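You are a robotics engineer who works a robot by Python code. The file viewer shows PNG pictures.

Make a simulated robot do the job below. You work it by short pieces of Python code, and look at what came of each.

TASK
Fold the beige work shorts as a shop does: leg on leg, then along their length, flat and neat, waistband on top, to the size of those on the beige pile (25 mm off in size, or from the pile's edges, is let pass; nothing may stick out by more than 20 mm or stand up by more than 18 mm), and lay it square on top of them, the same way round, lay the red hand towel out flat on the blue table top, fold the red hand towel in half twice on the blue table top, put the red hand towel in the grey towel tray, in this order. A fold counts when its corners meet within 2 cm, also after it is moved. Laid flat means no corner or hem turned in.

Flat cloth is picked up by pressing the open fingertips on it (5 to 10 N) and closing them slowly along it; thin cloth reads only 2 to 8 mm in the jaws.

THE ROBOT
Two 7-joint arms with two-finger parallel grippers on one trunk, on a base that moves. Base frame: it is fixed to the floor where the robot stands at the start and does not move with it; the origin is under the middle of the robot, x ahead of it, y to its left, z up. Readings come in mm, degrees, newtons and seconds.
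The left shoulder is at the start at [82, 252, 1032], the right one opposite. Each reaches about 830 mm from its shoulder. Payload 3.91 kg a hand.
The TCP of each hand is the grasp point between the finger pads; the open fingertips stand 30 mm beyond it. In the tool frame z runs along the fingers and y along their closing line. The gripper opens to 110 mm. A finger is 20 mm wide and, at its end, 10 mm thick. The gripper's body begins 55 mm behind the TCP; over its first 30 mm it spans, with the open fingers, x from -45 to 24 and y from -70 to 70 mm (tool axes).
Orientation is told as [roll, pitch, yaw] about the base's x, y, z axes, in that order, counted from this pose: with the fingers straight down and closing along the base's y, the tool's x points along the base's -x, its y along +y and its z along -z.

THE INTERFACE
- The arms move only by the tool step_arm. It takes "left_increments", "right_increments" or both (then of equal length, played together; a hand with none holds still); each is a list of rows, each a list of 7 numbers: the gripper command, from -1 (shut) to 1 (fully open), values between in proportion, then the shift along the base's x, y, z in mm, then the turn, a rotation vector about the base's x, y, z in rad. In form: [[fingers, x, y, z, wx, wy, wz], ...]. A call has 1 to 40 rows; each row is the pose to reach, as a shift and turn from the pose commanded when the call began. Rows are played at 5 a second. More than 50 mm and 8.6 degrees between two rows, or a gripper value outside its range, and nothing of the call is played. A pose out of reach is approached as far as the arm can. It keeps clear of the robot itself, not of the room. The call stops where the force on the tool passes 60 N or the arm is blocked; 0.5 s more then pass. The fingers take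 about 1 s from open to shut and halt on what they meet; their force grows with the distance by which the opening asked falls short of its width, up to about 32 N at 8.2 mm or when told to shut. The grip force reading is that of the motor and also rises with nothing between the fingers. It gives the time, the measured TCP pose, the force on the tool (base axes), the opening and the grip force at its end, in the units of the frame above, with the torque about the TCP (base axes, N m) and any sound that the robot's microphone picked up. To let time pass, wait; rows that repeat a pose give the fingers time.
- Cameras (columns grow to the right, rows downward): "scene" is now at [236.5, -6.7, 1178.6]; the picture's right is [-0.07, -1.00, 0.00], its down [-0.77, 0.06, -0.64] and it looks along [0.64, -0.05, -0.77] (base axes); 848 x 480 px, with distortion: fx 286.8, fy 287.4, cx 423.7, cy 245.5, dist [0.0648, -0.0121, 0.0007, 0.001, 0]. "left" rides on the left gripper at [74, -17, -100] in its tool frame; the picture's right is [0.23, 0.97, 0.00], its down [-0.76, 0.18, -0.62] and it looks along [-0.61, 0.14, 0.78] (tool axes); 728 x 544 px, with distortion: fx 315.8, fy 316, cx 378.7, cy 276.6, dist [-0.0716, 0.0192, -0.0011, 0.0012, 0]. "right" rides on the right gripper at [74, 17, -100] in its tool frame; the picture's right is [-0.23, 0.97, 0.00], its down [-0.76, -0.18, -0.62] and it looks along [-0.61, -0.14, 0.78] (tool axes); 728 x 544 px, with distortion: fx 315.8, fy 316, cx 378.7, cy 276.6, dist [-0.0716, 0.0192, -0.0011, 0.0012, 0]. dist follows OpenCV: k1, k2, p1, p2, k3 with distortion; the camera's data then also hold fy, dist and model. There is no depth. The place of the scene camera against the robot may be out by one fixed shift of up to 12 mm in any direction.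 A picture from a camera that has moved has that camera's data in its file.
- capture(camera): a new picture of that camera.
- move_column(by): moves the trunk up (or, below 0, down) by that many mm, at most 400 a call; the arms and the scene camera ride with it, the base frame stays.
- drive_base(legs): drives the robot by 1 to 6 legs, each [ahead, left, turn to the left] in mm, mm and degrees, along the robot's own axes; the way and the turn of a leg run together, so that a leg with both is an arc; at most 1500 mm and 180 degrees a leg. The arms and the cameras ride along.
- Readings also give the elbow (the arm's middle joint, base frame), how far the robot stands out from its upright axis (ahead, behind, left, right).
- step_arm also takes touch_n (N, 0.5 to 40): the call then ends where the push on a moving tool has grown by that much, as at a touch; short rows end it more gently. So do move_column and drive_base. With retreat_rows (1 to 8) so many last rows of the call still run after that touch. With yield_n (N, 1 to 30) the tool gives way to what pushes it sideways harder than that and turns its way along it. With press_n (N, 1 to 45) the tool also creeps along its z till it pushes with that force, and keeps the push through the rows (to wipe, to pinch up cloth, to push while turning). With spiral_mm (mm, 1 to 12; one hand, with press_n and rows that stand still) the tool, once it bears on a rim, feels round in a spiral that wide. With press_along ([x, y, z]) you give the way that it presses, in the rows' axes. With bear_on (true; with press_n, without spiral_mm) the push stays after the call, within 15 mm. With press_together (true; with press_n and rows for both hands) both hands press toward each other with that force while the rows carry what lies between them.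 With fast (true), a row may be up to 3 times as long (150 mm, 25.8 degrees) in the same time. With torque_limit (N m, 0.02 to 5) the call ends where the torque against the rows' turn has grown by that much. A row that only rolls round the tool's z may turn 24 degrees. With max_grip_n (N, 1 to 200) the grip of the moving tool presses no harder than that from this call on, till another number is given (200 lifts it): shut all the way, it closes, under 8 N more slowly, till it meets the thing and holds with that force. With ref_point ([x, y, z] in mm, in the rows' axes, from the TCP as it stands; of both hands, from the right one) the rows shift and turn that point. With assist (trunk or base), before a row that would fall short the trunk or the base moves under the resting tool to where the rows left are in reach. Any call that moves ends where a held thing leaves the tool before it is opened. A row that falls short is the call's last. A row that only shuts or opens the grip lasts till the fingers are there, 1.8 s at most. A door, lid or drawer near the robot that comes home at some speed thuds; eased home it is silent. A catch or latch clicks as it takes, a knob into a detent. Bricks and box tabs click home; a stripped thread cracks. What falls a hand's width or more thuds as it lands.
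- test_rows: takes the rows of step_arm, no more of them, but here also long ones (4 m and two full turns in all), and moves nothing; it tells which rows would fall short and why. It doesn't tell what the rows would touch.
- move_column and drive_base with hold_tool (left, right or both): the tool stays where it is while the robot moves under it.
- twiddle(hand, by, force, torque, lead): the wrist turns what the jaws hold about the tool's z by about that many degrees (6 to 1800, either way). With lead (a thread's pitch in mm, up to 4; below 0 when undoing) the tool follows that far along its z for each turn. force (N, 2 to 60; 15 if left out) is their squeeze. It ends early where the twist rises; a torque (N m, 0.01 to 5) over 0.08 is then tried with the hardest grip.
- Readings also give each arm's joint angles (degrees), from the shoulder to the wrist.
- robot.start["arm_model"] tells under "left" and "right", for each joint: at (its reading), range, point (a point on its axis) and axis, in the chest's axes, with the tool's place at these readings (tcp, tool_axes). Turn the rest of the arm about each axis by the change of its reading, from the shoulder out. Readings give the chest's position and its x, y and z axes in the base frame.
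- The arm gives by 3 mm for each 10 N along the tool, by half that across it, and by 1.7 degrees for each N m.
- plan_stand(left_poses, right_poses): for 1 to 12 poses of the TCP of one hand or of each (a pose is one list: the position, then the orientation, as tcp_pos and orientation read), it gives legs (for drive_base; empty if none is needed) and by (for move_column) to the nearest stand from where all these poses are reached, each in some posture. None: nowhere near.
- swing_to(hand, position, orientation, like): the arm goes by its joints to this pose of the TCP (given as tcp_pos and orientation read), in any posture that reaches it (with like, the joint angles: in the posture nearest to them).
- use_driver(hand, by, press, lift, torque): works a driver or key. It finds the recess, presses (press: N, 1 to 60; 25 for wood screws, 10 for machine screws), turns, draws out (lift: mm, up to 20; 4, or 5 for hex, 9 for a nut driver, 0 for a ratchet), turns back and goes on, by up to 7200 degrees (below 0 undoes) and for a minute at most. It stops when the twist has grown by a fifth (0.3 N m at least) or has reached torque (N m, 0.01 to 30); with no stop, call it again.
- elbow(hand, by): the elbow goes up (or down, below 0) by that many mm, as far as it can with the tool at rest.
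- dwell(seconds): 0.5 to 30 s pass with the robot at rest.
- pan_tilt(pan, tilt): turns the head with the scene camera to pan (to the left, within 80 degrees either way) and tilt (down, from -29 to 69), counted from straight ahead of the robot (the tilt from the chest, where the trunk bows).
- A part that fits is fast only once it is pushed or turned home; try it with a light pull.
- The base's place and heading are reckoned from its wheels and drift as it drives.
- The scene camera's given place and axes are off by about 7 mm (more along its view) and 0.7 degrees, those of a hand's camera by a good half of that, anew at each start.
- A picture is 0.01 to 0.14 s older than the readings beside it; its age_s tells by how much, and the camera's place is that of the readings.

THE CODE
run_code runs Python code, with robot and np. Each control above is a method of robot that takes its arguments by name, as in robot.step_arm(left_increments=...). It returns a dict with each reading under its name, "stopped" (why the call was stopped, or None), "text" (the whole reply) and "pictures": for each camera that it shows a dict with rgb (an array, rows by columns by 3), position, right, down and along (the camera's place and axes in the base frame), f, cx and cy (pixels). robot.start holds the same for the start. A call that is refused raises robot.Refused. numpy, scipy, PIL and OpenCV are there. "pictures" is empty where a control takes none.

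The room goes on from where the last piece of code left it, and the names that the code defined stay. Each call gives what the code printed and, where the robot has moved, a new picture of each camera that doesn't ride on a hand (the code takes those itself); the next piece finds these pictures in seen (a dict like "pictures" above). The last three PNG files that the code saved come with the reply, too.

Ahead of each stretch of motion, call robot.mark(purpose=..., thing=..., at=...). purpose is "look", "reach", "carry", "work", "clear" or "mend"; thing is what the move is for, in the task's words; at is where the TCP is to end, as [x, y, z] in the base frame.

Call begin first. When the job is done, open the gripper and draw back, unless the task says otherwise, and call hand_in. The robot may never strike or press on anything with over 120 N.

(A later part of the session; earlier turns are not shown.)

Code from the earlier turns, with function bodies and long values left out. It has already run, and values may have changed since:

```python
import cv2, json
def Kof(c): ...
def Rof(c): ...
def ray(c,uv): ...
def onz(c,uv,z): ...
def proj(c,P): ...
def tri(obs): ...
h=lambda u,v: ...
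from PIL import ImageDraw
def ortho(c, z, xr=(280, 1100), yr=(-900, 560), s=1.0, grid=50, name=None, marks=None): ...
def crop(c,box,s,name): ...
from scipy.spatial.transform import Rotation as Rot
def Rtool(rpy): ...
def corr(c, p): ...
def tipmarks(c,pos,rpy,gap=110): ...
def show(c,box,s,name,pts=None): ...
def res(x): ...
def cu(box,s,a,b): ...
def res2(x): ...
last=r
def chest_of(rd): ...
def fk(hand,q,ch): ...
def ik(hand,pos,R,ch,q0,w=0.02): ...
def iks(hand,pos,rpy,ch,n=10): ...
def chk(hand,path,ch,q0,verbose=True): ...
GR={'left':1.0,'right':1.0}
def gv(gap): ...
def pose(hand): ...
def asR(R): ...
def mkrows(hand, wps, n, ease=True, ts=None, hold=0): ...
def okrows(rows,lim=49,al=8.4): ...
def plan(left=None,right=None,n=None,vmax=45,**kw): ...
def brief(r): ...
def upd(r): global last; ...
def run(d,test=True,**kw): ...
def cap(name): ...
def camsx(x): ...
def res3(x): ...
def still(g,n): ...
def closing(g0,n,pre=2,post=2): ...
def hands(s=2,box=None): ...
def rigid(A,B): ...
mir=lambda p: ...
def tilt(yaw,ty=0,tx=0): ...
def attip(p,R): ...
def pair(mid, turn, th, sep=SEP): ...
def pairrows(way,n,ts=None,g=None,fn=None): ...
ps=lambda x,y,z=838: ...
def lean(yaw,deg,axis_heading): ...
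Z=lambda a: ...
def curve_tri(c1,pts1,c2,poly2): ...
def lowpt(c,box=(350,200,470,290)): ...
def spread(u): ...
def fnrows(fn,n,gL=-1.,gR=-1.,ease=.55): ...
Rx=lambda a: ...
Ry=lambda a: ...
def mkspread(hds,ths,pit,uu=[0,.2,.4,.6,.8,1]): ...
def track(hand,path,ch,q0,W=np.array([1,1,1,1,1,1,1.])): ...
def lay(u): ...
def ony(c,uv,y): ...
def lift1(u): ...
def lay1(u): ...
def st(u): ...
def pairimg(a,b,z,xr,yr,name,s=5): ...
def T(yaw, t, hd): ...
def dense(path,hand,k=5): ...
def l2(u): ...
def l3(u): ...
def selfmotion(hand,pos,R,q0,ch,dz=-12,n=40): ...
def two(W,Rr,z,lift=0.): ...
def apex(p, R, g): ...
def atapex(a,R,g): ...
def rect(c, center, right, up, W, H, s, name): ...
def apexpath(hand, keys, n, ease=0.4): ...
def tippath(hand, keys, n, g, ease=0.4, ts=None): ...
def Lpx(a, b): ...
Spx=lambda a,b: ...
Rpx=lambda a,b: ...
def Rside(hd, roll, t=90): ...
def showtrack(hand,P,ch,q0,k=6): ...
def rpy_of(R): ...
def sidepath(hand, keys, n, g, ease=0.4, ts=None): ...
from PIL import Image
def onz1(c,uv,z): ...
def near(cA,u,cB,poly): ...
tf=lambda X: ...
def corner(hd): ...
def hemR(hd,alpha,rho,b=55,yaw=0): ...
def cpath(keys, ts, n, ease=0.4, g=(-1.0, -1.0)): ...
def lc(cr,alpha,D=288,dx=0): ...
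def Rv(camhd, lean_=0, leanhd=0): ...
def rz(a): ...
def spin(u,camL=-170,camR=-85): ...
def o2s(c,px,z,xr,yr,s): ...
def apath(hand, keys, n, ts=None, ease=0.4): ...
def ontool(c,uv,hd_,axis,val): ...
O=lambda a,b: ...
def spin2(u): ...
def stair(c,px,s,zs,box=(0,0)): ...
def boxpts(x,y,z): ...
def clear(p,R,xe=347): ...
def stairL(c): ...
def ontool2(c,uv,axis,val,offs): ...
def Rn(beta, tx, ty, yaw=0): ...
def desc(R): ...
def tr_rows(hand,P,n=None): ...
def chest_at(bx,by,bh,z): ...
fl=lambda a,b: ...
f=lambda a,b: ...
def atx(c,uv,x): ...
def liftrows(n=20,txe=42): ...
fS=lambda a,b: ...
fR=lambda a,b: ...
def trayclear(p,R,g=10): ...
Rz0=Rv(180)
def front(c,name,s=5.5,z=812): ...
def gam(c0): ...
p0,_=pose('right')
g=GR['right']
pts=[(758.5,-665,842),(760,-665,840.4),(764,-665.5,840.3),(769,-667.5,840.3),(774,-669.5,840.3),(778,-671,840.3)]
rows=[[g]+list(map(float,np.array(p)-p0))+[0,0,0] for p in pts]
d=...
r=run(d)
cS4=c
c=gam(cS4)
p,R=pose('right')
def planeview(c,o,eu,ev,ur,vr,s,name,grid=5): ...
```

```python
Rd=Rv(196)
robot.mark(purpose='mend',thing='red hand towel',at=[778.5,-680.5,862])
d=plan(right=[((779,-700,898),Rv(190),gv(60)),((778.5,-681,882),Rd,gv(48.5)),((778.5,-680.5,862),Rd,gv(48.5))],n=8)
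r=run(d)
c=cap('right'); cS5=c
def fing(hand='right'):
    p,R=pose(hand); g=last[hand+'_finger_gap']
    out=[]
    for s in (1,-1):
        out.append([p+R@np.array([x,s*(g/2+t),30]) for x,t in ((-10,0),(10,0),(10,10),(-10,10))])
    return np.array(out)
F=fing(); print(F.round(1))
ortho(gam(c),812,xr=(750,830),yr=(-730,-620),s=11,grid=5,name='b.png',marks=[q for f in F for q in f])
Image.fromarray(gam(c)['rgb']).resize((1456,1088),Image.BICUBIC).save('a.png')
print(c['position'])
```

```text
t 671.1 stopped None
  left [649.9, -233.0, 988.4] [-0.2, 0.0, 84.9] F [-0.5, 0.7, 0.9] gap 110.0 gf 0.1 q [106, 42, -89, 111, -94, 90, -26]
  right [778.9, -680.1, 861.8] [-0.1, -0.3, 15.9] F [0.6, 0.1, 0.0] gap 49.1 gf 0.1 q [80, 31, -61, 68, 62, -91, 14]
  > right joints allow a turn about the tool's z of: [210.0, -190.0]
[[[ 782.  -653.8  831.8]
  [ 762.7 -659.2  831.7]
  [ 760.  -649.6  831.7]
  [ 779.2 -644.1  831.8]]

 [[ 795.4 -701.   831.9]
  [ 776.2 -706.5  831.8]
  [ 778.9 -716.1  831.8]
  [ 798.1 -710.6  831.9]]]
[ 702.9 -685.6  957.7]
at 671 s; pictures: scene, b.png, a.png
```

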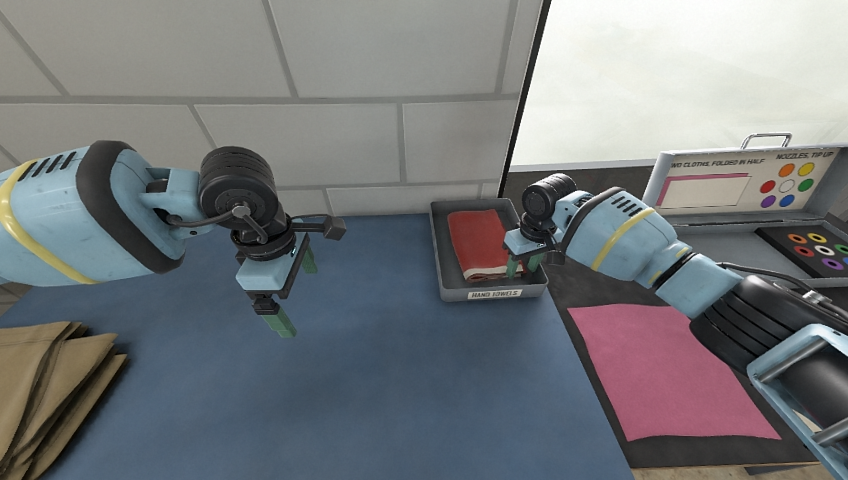

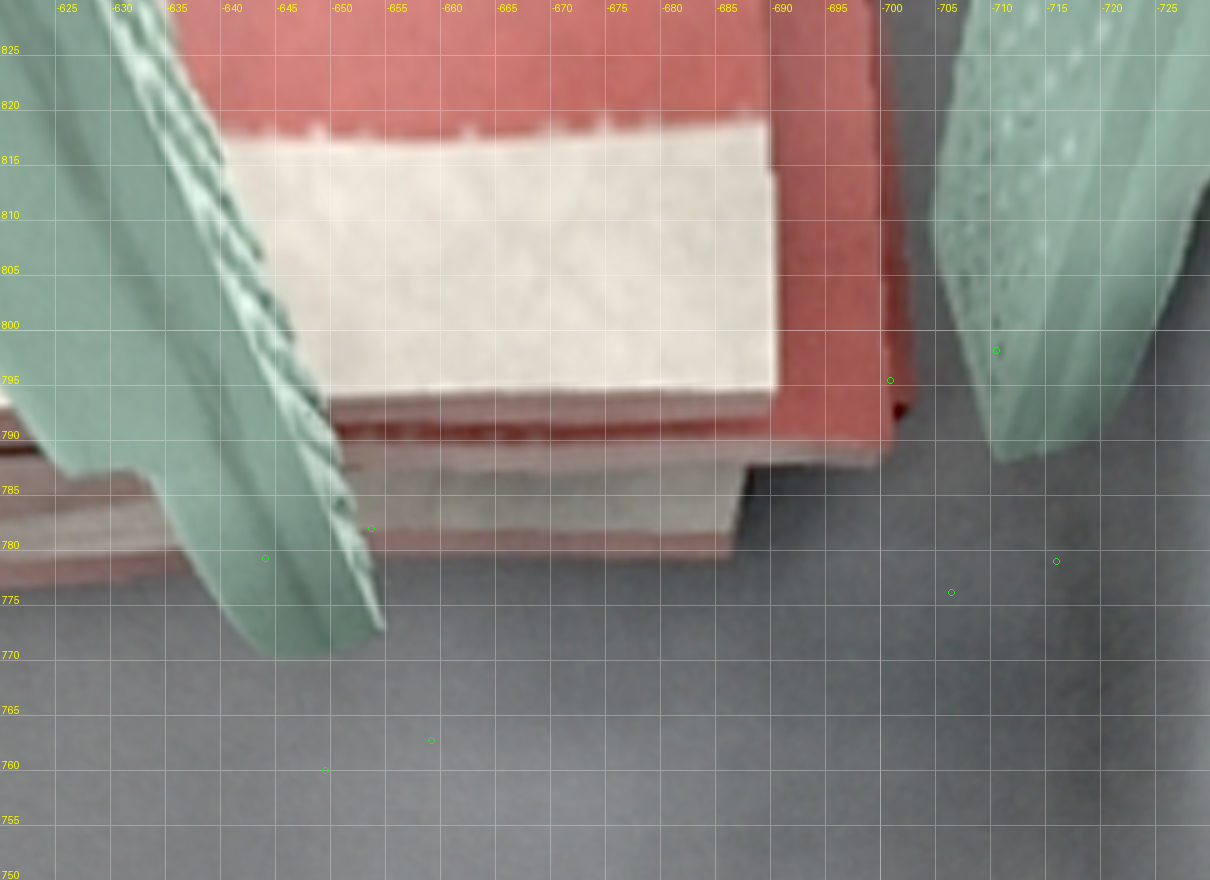

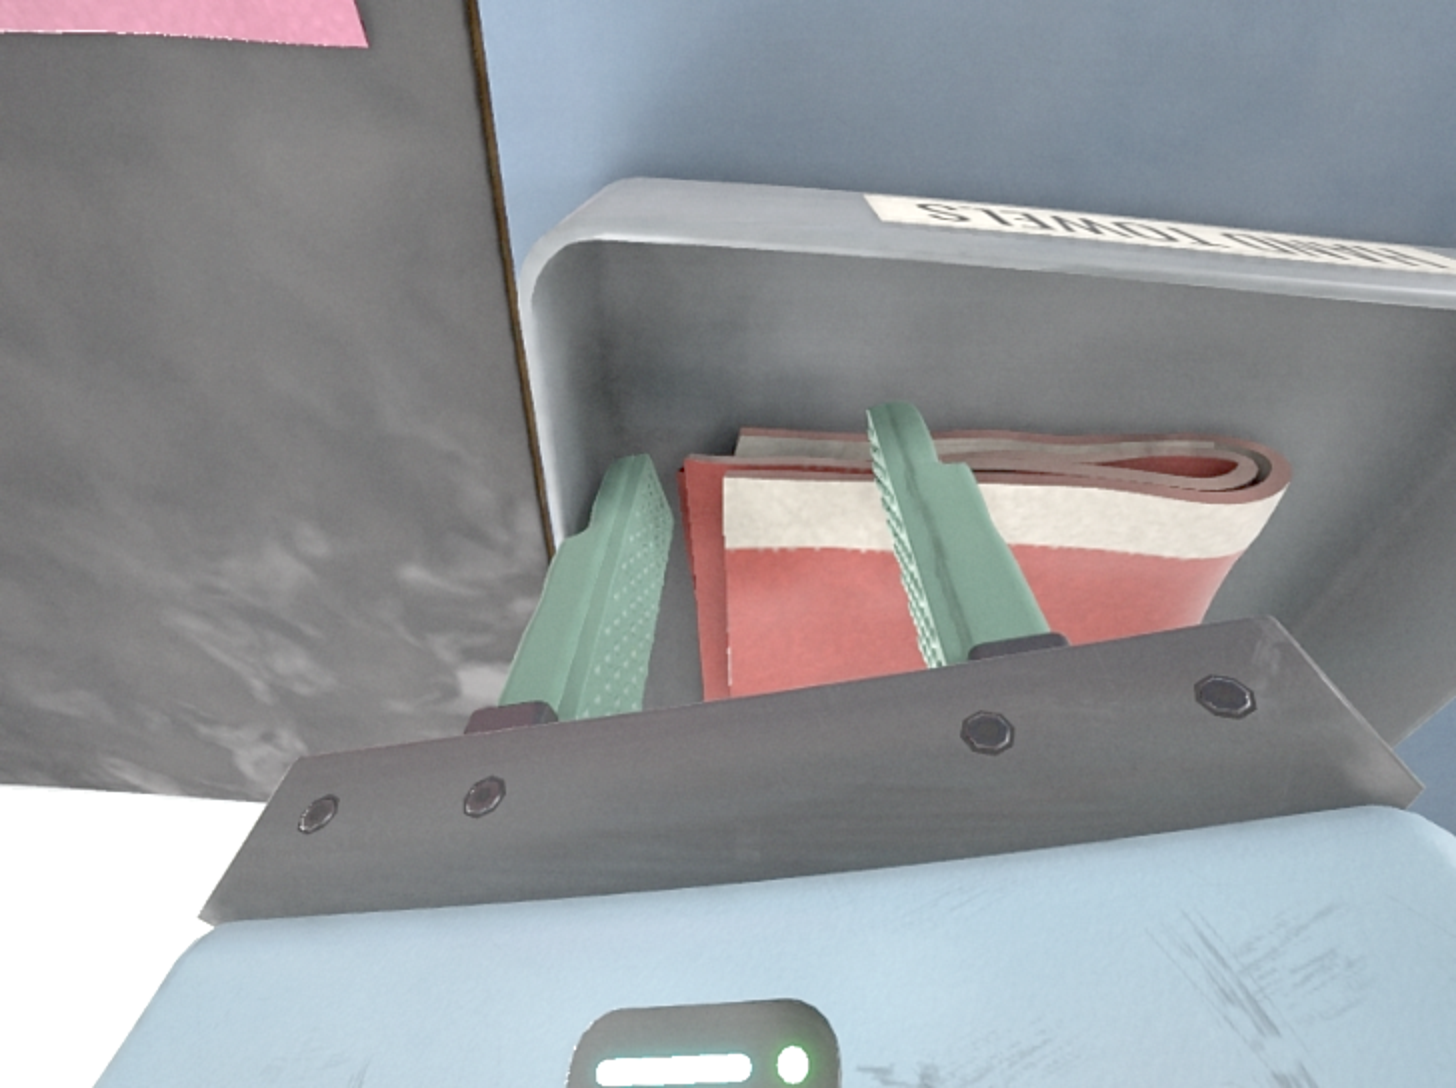

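```python
robot.mark(purpose='mend',thing='red hand towel',at=[783.5,-679.8,841.2])
p0,_=pose('right'); g=GR['right']
pts=[(778.7,-679.9,856),(778.6,-679.9,850),(778.6,-679.9,845.5),(781,-679.9,844.6),(783.5,-679.8,844),(783.7,-679.8,842.4),(783.7,-679.8,841.0)]
rows=[[g]+list(map(float,np.array(p)-p0))+[0,0,0] for p in pts]
r=run({'right_increments':rows},touch_n=2); print(r['stopped'])
c=cap('right'); cS6=c
F=fing(); print(F.round(1))
ortho(gam(c),812,xr=(750,830),yr=(-730,-620),s=11,grid=5,name='b.png',marks=[q for f in F for q in f])
Image.fromarray(gam(c)['rgb']).resize((1456,1088),Image.BICUBIC).save('a.png')
```

```text
t 672.6 stopped stopped in row 5 (right hand): the force on the tool changed by as much as was asked; the commanded pose now lies on the row's line, as far along as the tool got
  left [649.6, -232.9, 988.2] [-0.1, 0.0, 84.9] F [-0.3, 0.7, 0.7] gap 110.0 gf 0.0 q [105, 42, -89, 111, -94, 90, -26]
  right [778.0, -679.4, 847.1] [0.2, -0.4, 15.9] F [0.5, -0.2, 2.4] gap 49.1 gf 0.0 q [78, 30, -61, 67, 61, -89, 13]
  > right joints allow a turn about the tool's z of: [210.0, -190.0]
  > stopped in row 5 (right hand): the force on the tool changed by as much as was asked; the commanded pose now lies on the row's line, as far along as the tool got
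stopped in row 5 (right hand): the force on the tool changed by as much as was asked; the commanded pose now lies on the row's line, as far along as the tool got
[[[ 781.1 -652.9  817.3]
  [ 761.8 -658.4  817.1]
  [ 759.1 -648.8  817.2]
  [ 778.3 -643.3  817.3]]

 [[ 794.5 -700.1  817.1]
  [ 775.3 -705.6  816.9]
  [ 778.  -715.2  816.9]
  [ 797.3 -709.7  817.1]]]
at 673 s; pictures: scene, b.png, a.png
```

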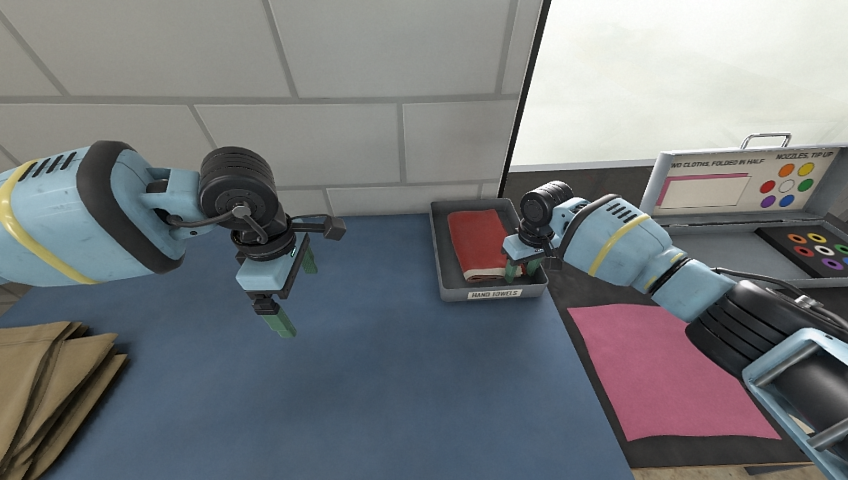

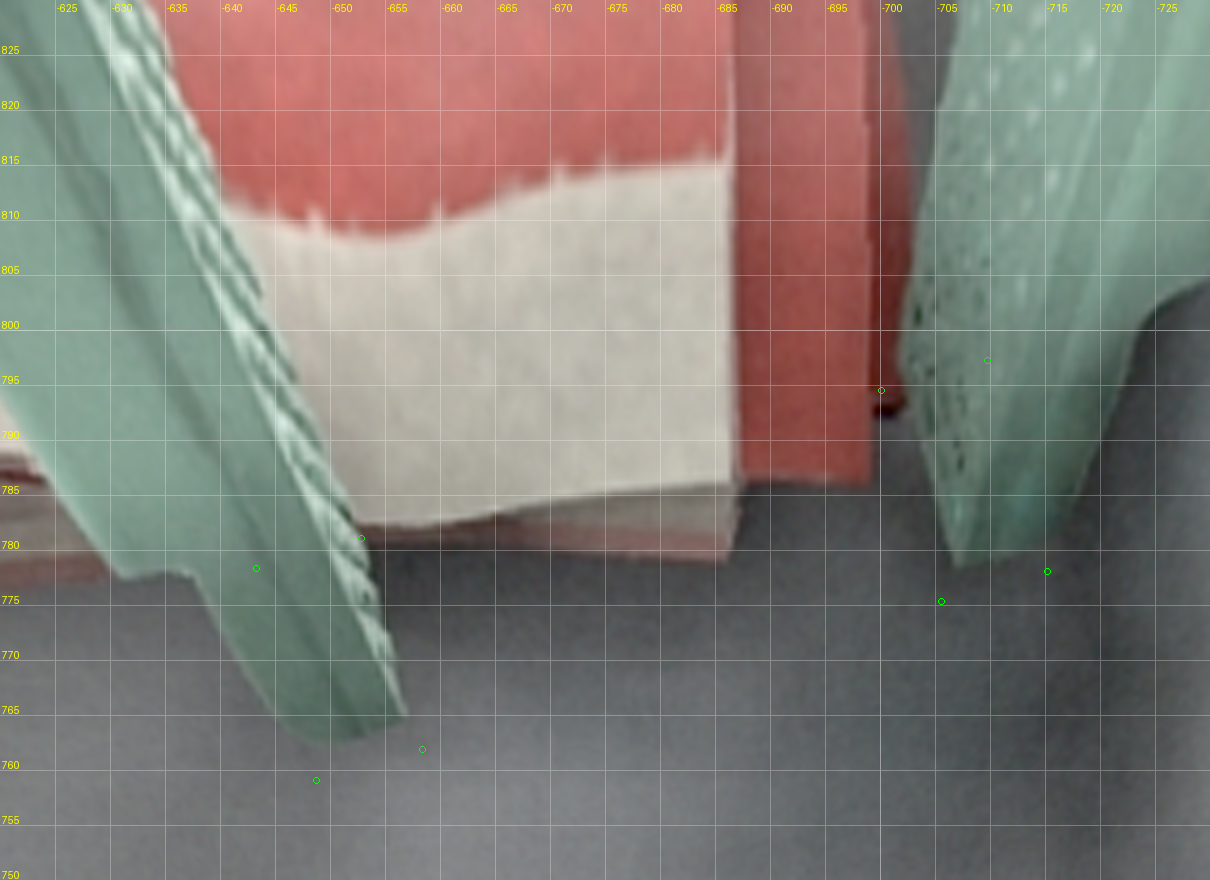

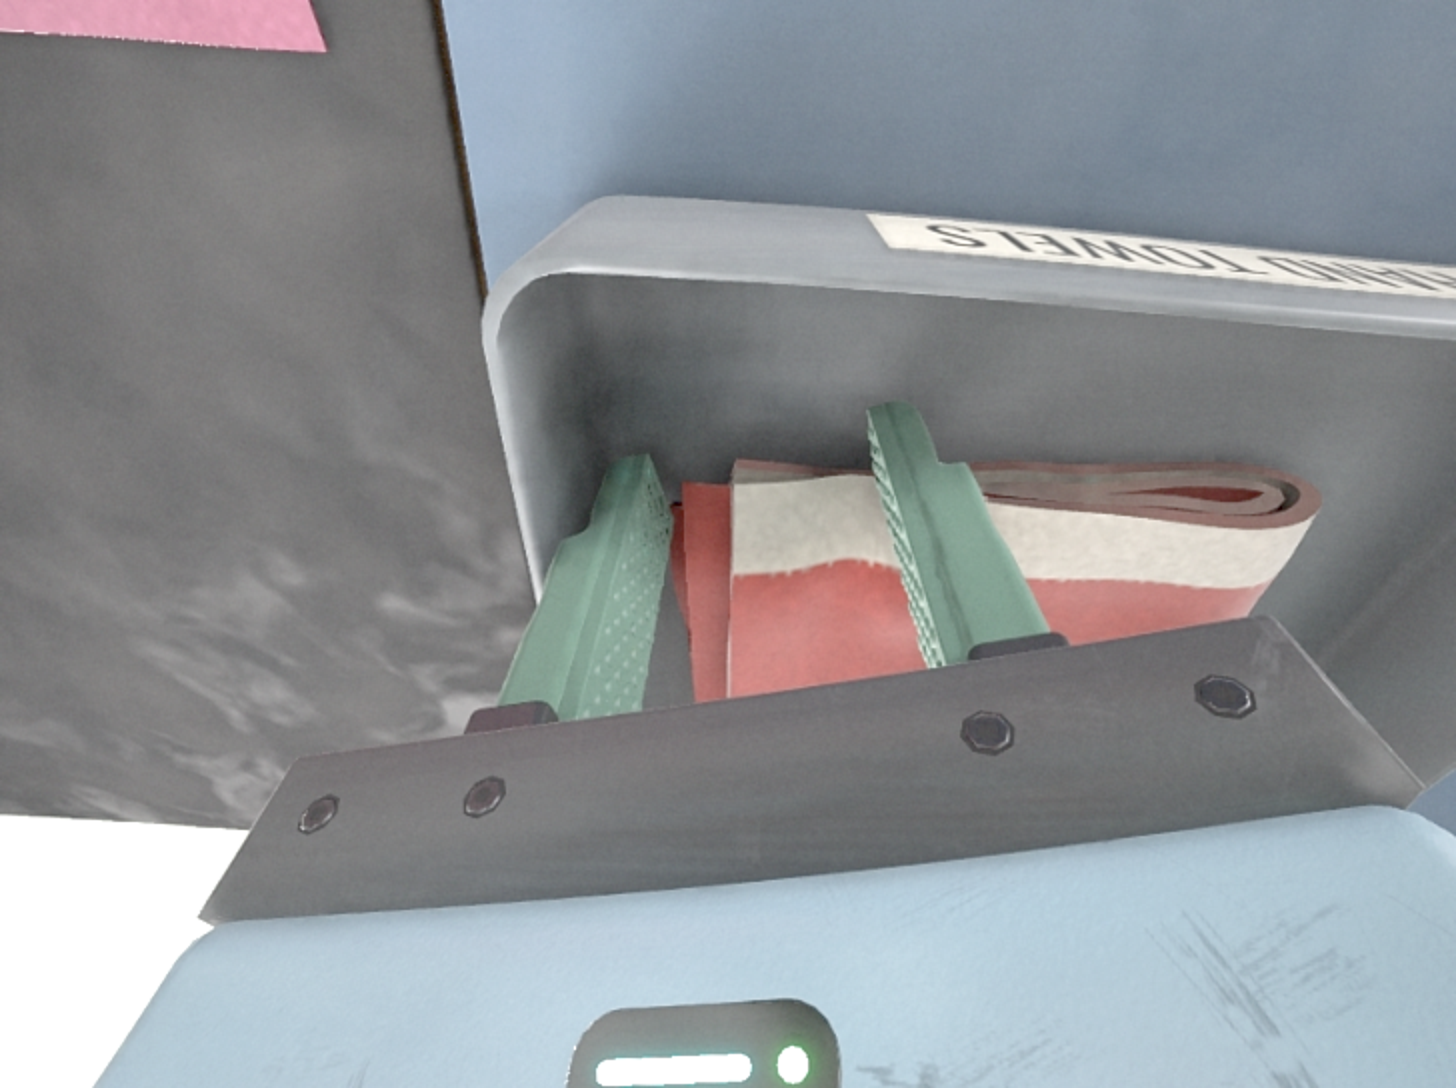

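```python
robot.mark(purpose='mend',thing='red hand towel',at=[782,-680,841.2])
p0,_=pose('right'); g=GR['right']
pts=[(777.5,-679.7,850),(774.5,-680.0,853),(772.5,-680.0,851),(772.5,-680.0,846),(773,-680,845)]
rows=[[g]+list(map(float,np.array(p)-p0))+[0,0,0] for p in pts]
r=run({'right_increments':rows}); print(r['stopped'])
c=cap('right'); cS7=c
F=fing(); print(F.round(1))
ortho(gam(c),812,xr=(750,830),yr=(-730,-620),s=11,grid=5,name='b.png',marks=[q for f in F for q in f])
Image.fromarray(gam(c)['rgb']).resize((1456,1088),Image.BICUBIC).save('a.png')
```

```text
t 674.0 stopped None
  left [649.9, -232.9, 988.5] [-0.2, 0.0, 84.9] F [-0.4, 0.6, 0.6] gap 110.0 gf 0.1 q [106, 42, -88, 111, -94, 90, -26]
  right [772.5, -680.9, 843.6] [-0.3, -0.3, 15.9] F [0.8, 0.0, 0.0] gap 46.1 gf 0.0 q [77, 31, -61, 68, 61, -89, 14]
  > right joints allow a turn about the tool's z of: [210.0, -190.0]
None
[[[ 776.  -656.1  813.5]
  [ 756.8 -661.6  813.4]
  [ 754.  -652.   813.4]
  [ 773.3 -646.5  813.5]]

 [[ 788.6 -700.4  813.8]
  [ 769.4 -705.9  813.7]
  [ 772.1 -715.5  813.7]
  [ 791.4 -710.1  813.8]]]
at 674 s; pictures: scene, b.png, a.png
```

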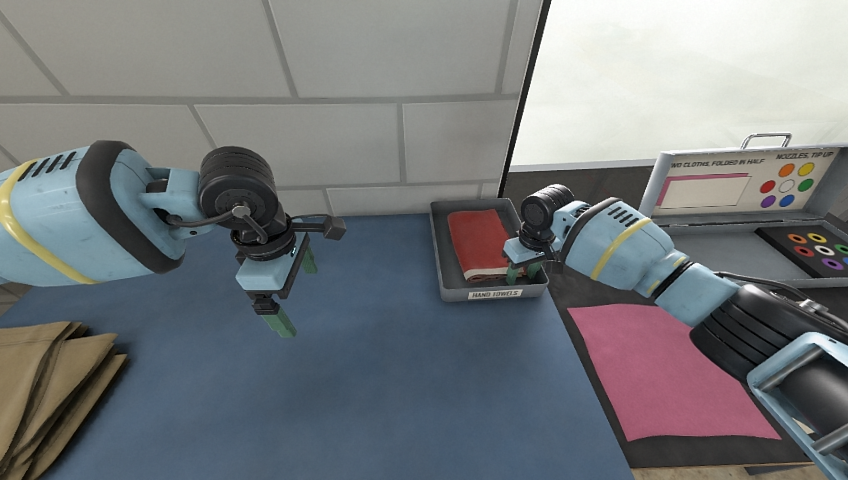

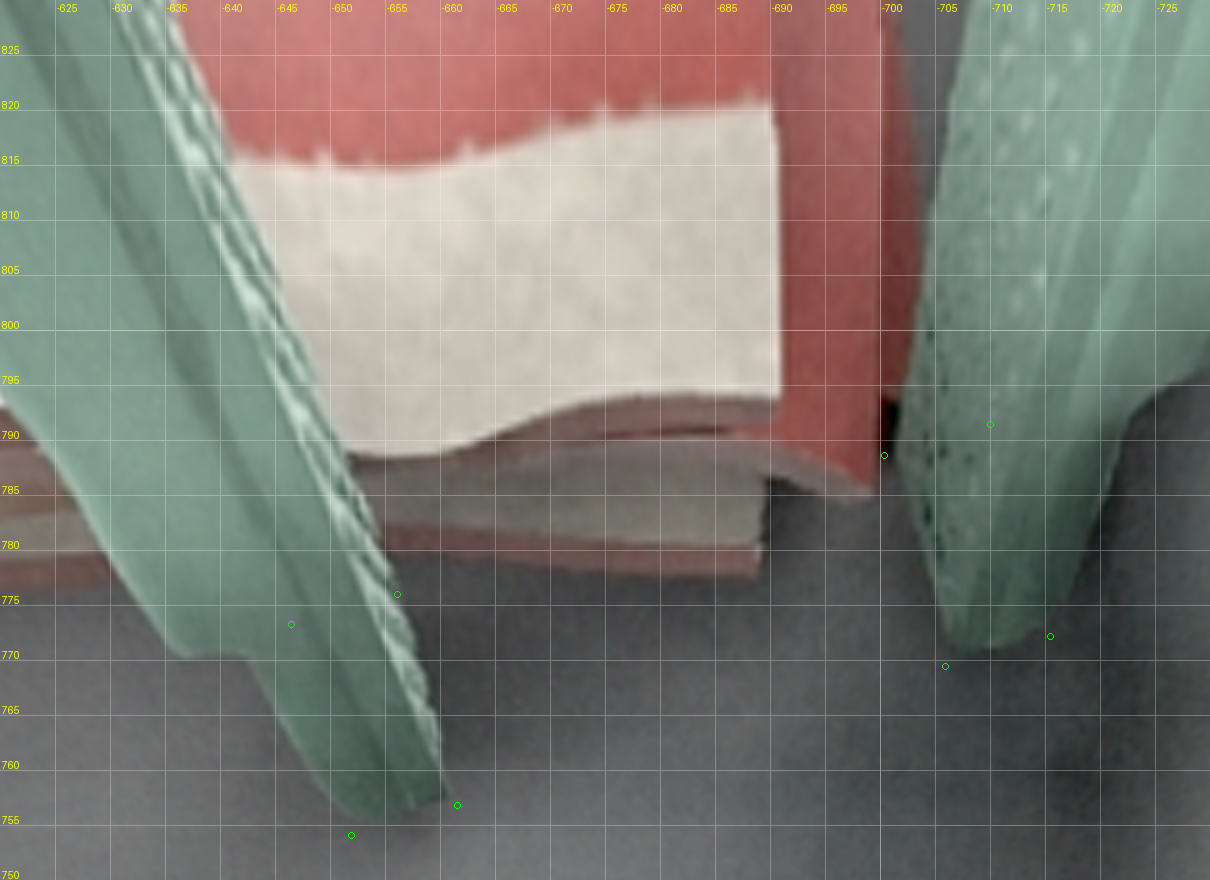

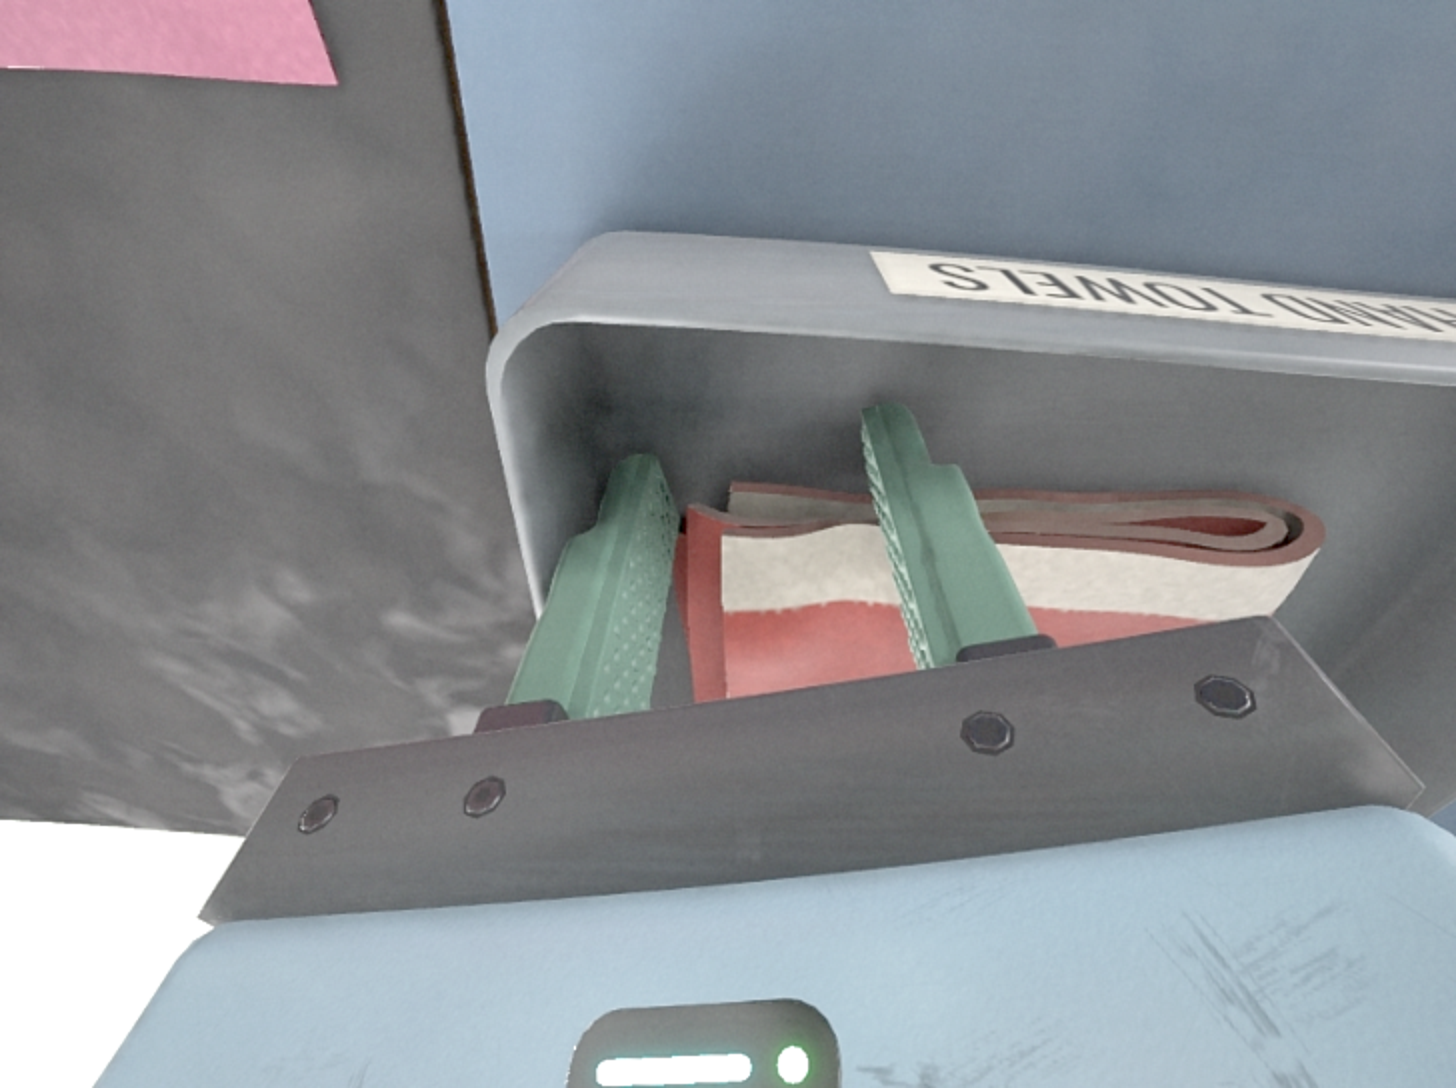

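```python
p0,_=pose('right'); g=GR['right']
w=np.radians(-3)
pts=[(773.3,-681.4,845.0,.7),(777,-681.7,845.0,1),(781.4,-681.7,844.8,1),(781.6,-681.7,843.0,1),(781.6,-681.7,841.8,1),(781.6,-681.7,840.8,1)]
rows=[[g]+list(map(float,np.array(p[:3])-p0))+[0,0,float(w*p[3])] for p in pts]
r=run({'right_increments':rows},touch_n=2); print(r['stopped'])
c=cap('right'); cS8=c
F=fing(); print(F.round(1))
ortho(gam(c),812,xr=(750,830),yr=(-730,-620),s=11,grid=5,name='b.png',marks=[q for f in F for q in f])
Image.fromarray(gam(c)['rgb']).resize((1456,1088),Image.BICUBIC).save('a.png')
```

```text
t 676.0 stopped stopped in row 6 (right hand): the force on the tool changed by as much as was asked; the commanded pose now lies on the row's line, as far along as the tool got
  left [649.7, -232.9, 988.3] [-0.1, 0.0, 84.9] F [-0.4, 0.6, 0.8] gap 110.0 gf 0.1 q [105, 42, -89, 111, -94, 90, -26]
  right [782.3, -681.4, 842.5] [-0.1, -0.3, 12.8] F [0.6, 0.4, 1.6] gap 46.1 gf 0.2 q [78, 29, -61, 65, 60, -88, 15]
  > right joints allow a turn about the tool's z of: [200.0, -190.0]
  > stopped in row 6 (right hand): the force on the tool changed by as much as was asked; the commanded pose now lies on the row's line, as far along as the tool got
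stopped in row 6 (right hand): the force on the tool changed by as much as was asked; the commanded pose now lies on the row's line, as far along as the tool got
[[[ 787.1 -656.7  812.5]
  [ 767.6 -661.2  812.4]
  [ 765.4 -651.4  812.4]
  [ 784.9 -647.   812.5]]

 [[ 797.3 -701.7  812.6]
  [ 777.8 -706.1  812.5]
  [ 780.  -715.9  812.5]
  [ 799.5 -711.4  812.6]]]
at 676 s; pictures: scene, b.png, a.png
```

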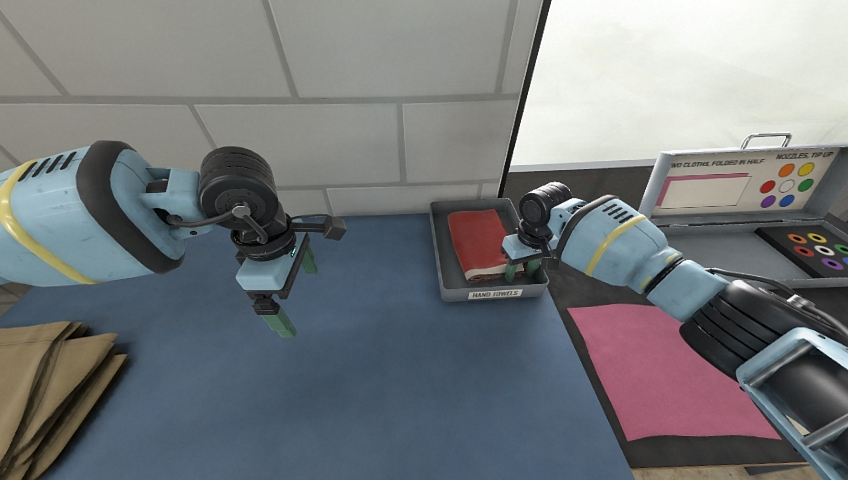

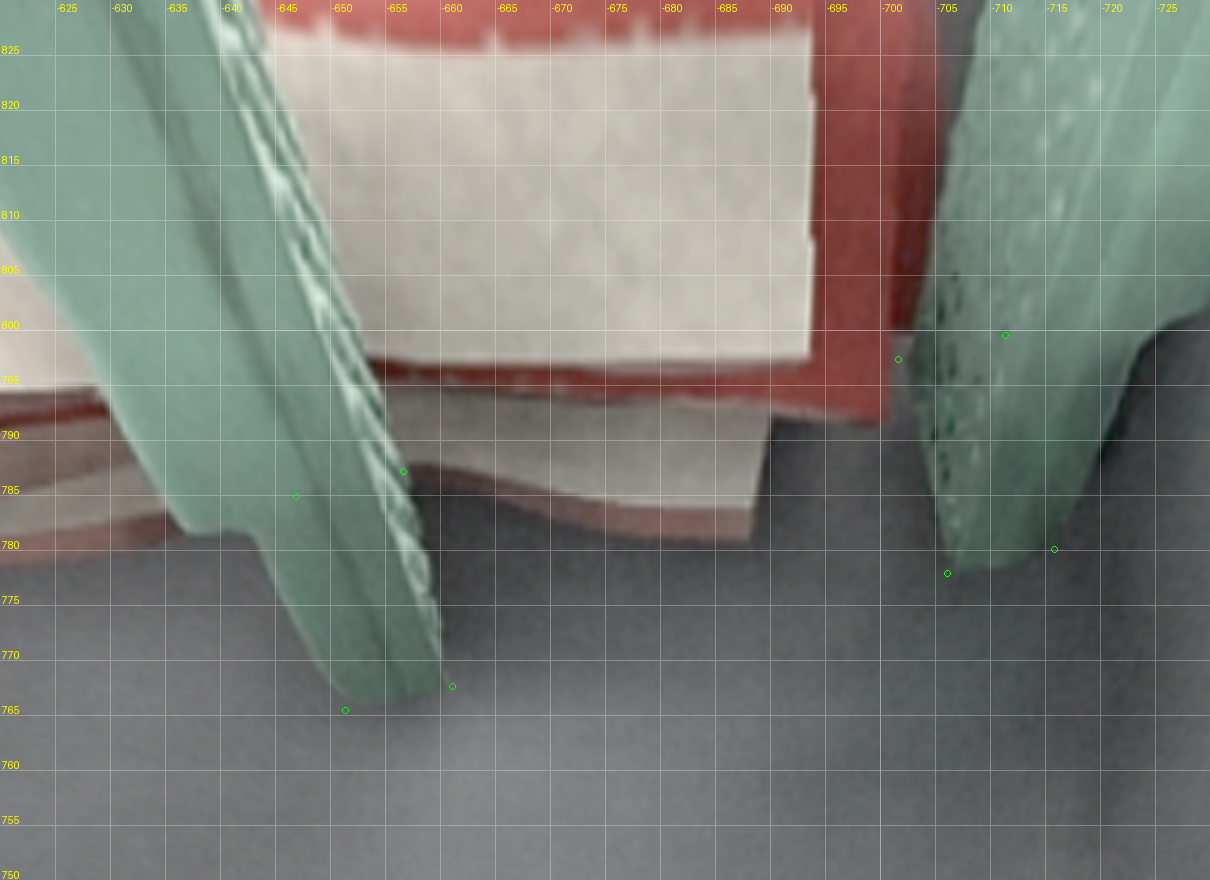

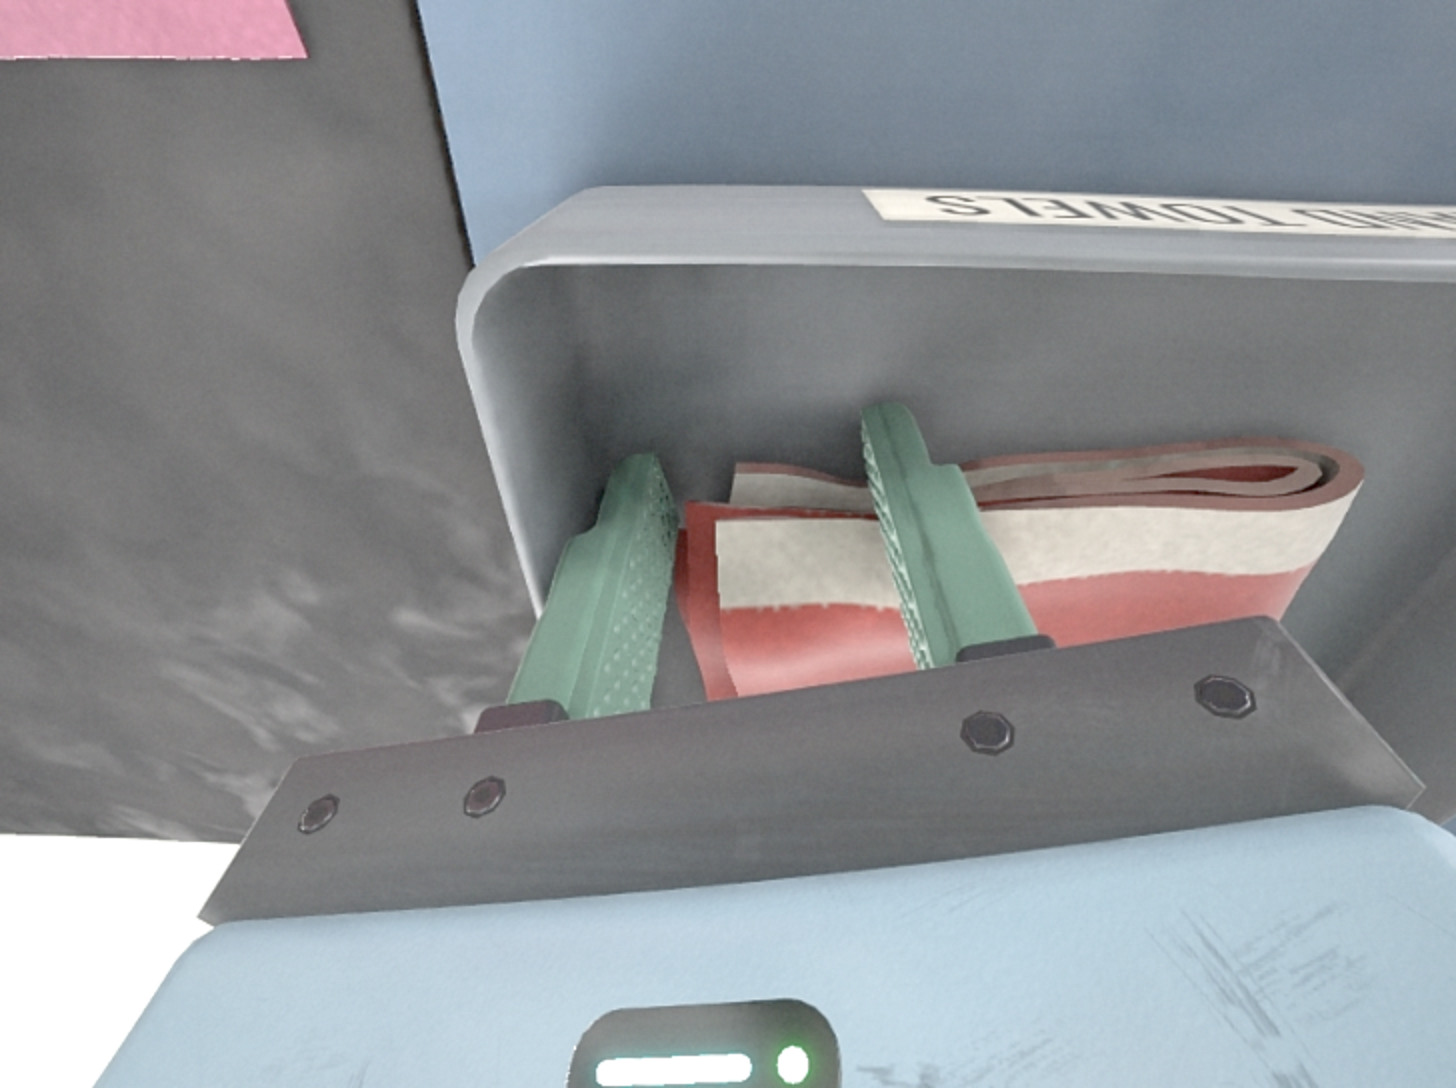

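```python
p0,R=pose('right'); ey=R[:,1]
robot.mark(purpose='mend',thing='red hand towel',at=list(map(float,p0+3.5*ey)))
rows=[[gv(gp)]+list(map(float,s*ey))+[0,0,0] for gp,s in ((46.1,1.2),(42,2.4),(37.5,3.5),(33,3.5),(33,3.5))]
r=run({'right_increments':rows}); print(r['stopped'])
c=cap('right'); cS9=c
F=fing(); print(F.round(1))
ortho(gam(c),812,xr=(750,830),yr=(-730,-620),s=11,grid=5,name='b.png',marks=[q for f in F for q in f])
Image.fromarray(gam(c)['rgb']).resize((1456,1088),Image.BICUBIC).save('a.png')
```

```text
t 677.4 stopped None
  left [649.8, -232.9, 988.4] [-0.2, 0.0, 84.9] F [-0.5, 0.7, 0.7] gap 110.0 gf 0.0 q [106, 42, -89, 111, -94, 90, -26]
  right [781.0, -677.9, 842.8] [-0.1, -0.3, 12.8] F [0.5, -0.2, 0.8] gap 32.0 gf 0.0 q [78, 29, -61, 65, 60, -89, 15]
  > right joints allow a turn about the tool's z of: [200.0, -190.0]
None
[[[ 787.4 -660.1  812.8]
  [ 767.9 -664.5  812.7]
  [ 765.7 -654.8  812.7]
  [ 785.2 -650.3  812.8]]

 [[ 794.5 -691.3  812.9]
  [ 775.  -695.7  812.8]
  [ 777.2 -705.5  812.8]
  [ 796.7 -701.1  812.9]]]
at 677 s; pictures: scene, b.png, a.png
```

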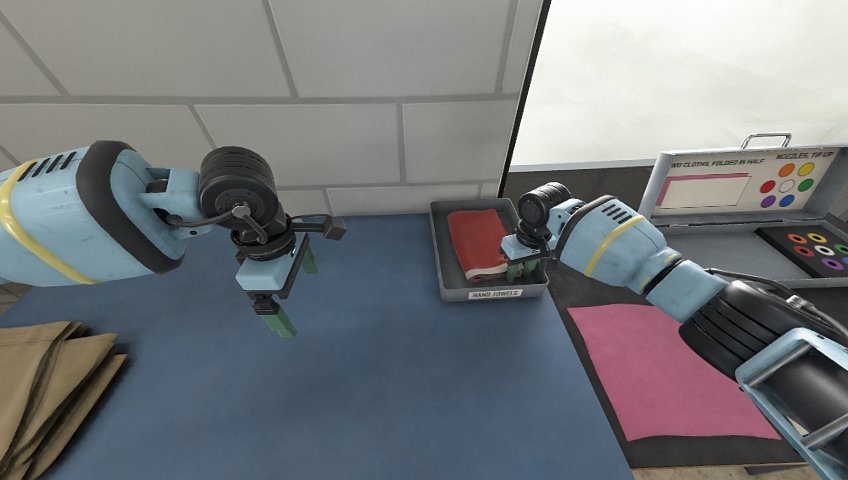

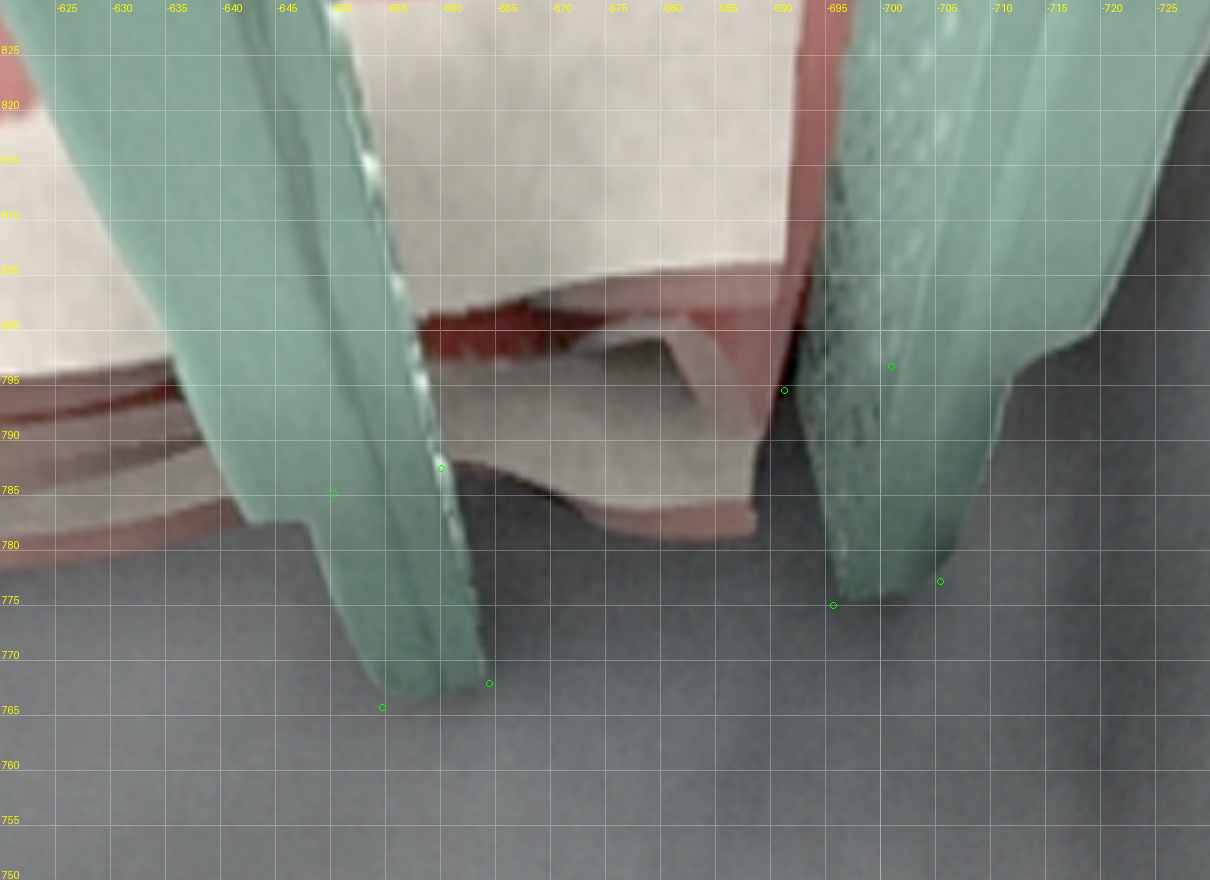

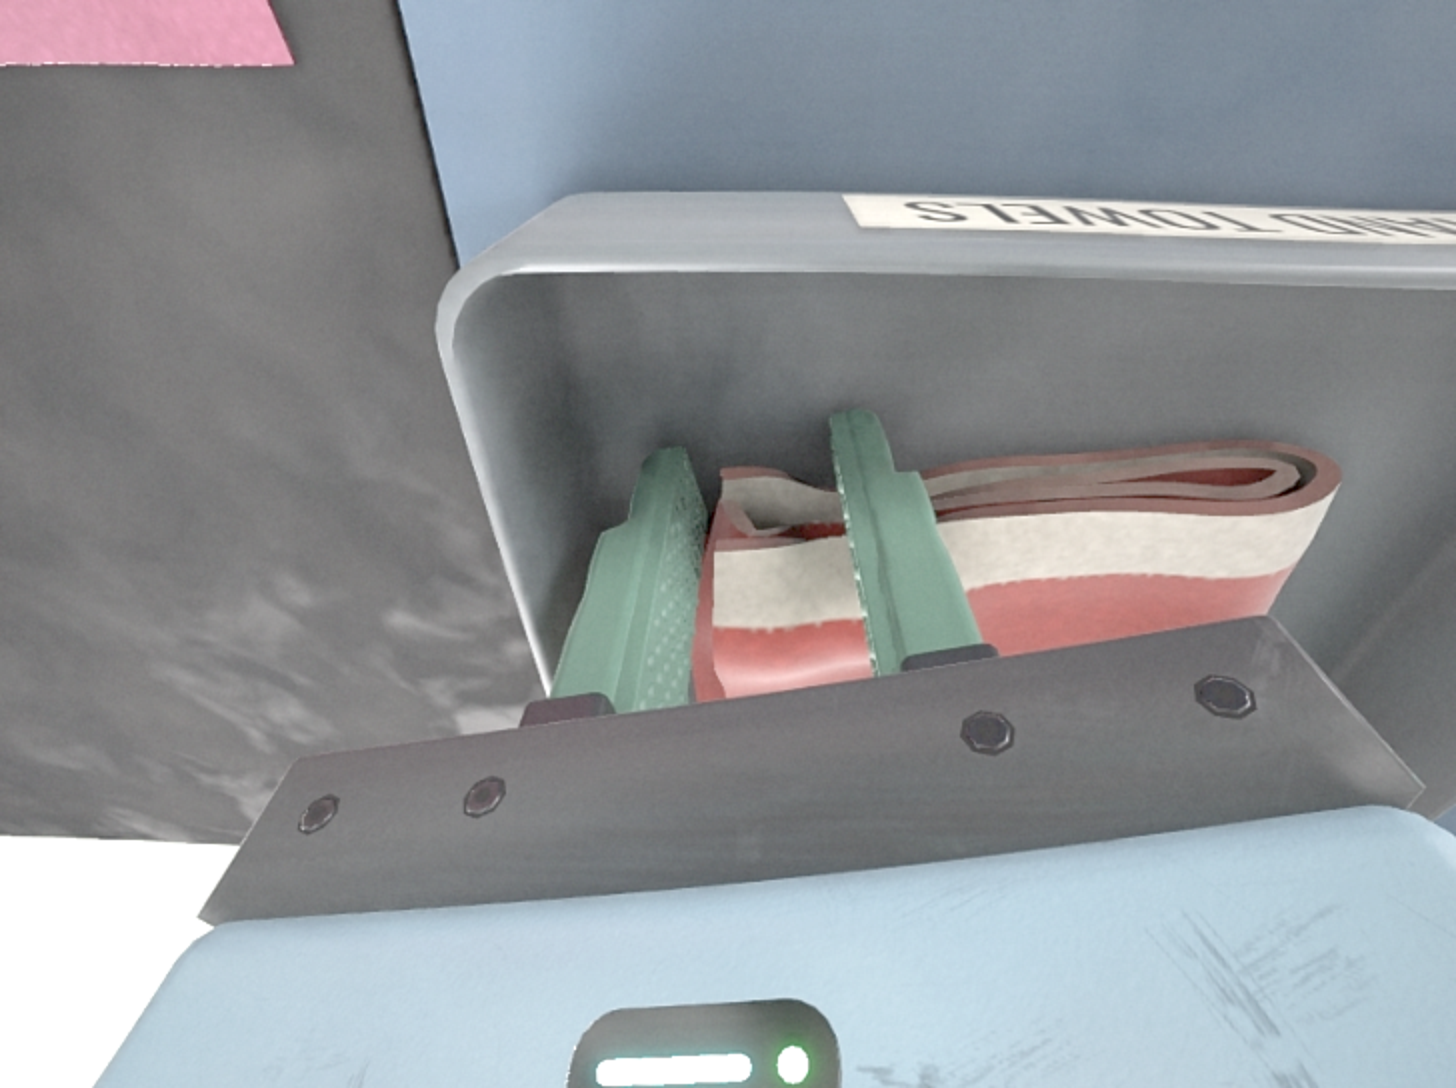

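```python
robot.mark(purpose='clear',thing='red hand towel',at=[780,-735,902])
p0,R=pose('right'); g=GR['right']; B=fing()[1][0].copy(); B[2]=p0[2]
def rotabout(deg,dz,dx=0,dy=0):
    Q=Rot.from_rotvec([0,0,np.radians(deg)]).as_matrix()
    return B+Q@(p0-B)+[dx,dy,dz], Q@R
a,Ra=rotabout(5,1.2); b,Rb=rotabout(14,1.8); c_,Rc=rotabout(14,2,-12,-1)
d=plan(right=[(a,Ra,g),(b,Rb,g),(c_,Rc,g),((761,-682,868),Rv(200),g),((766,-703,895),Rv(190),gv(50)),((780,-735,902),Rz0,gv(100))],n=14,ts=[1.3,3,5.5,8,10.7,14])
r=run(d); print(r['stopped'])
c=cap('right'); cS10=c
ortho(gam(c),812,xr=(750,850),yr=(-730,-620),s=10,grid=5,name='b.png')
Image.fromarray(gam(c)['rgb']).resize((1456,1088),Image.BICUBIC).save('a.png')
print(c['position'])
```

```text
t 680.7 stopped None
  left [649.9, -233.0, 988.3] [-0.1, 0.0, 84.9] F [-0.6, 0.7, 0.8] gap 110.0 gf 0.1 q [106, 42, -89, 111, -94, 90, -26]
  right [780.8, -735.7, 901.4] [0.1, 0.2, 0.3] F [1.0, 0.2, -0.4] gap 99.5 gf 0.0 q [80, 35, -55, 68, 62, -96, 23]
  > right joints allow a turn about the tool's z of: [200.0, -200.0]
None
[ 706.8 -720.6  997.6]
at 681 s; pictures: scene, b.png, a.png
```

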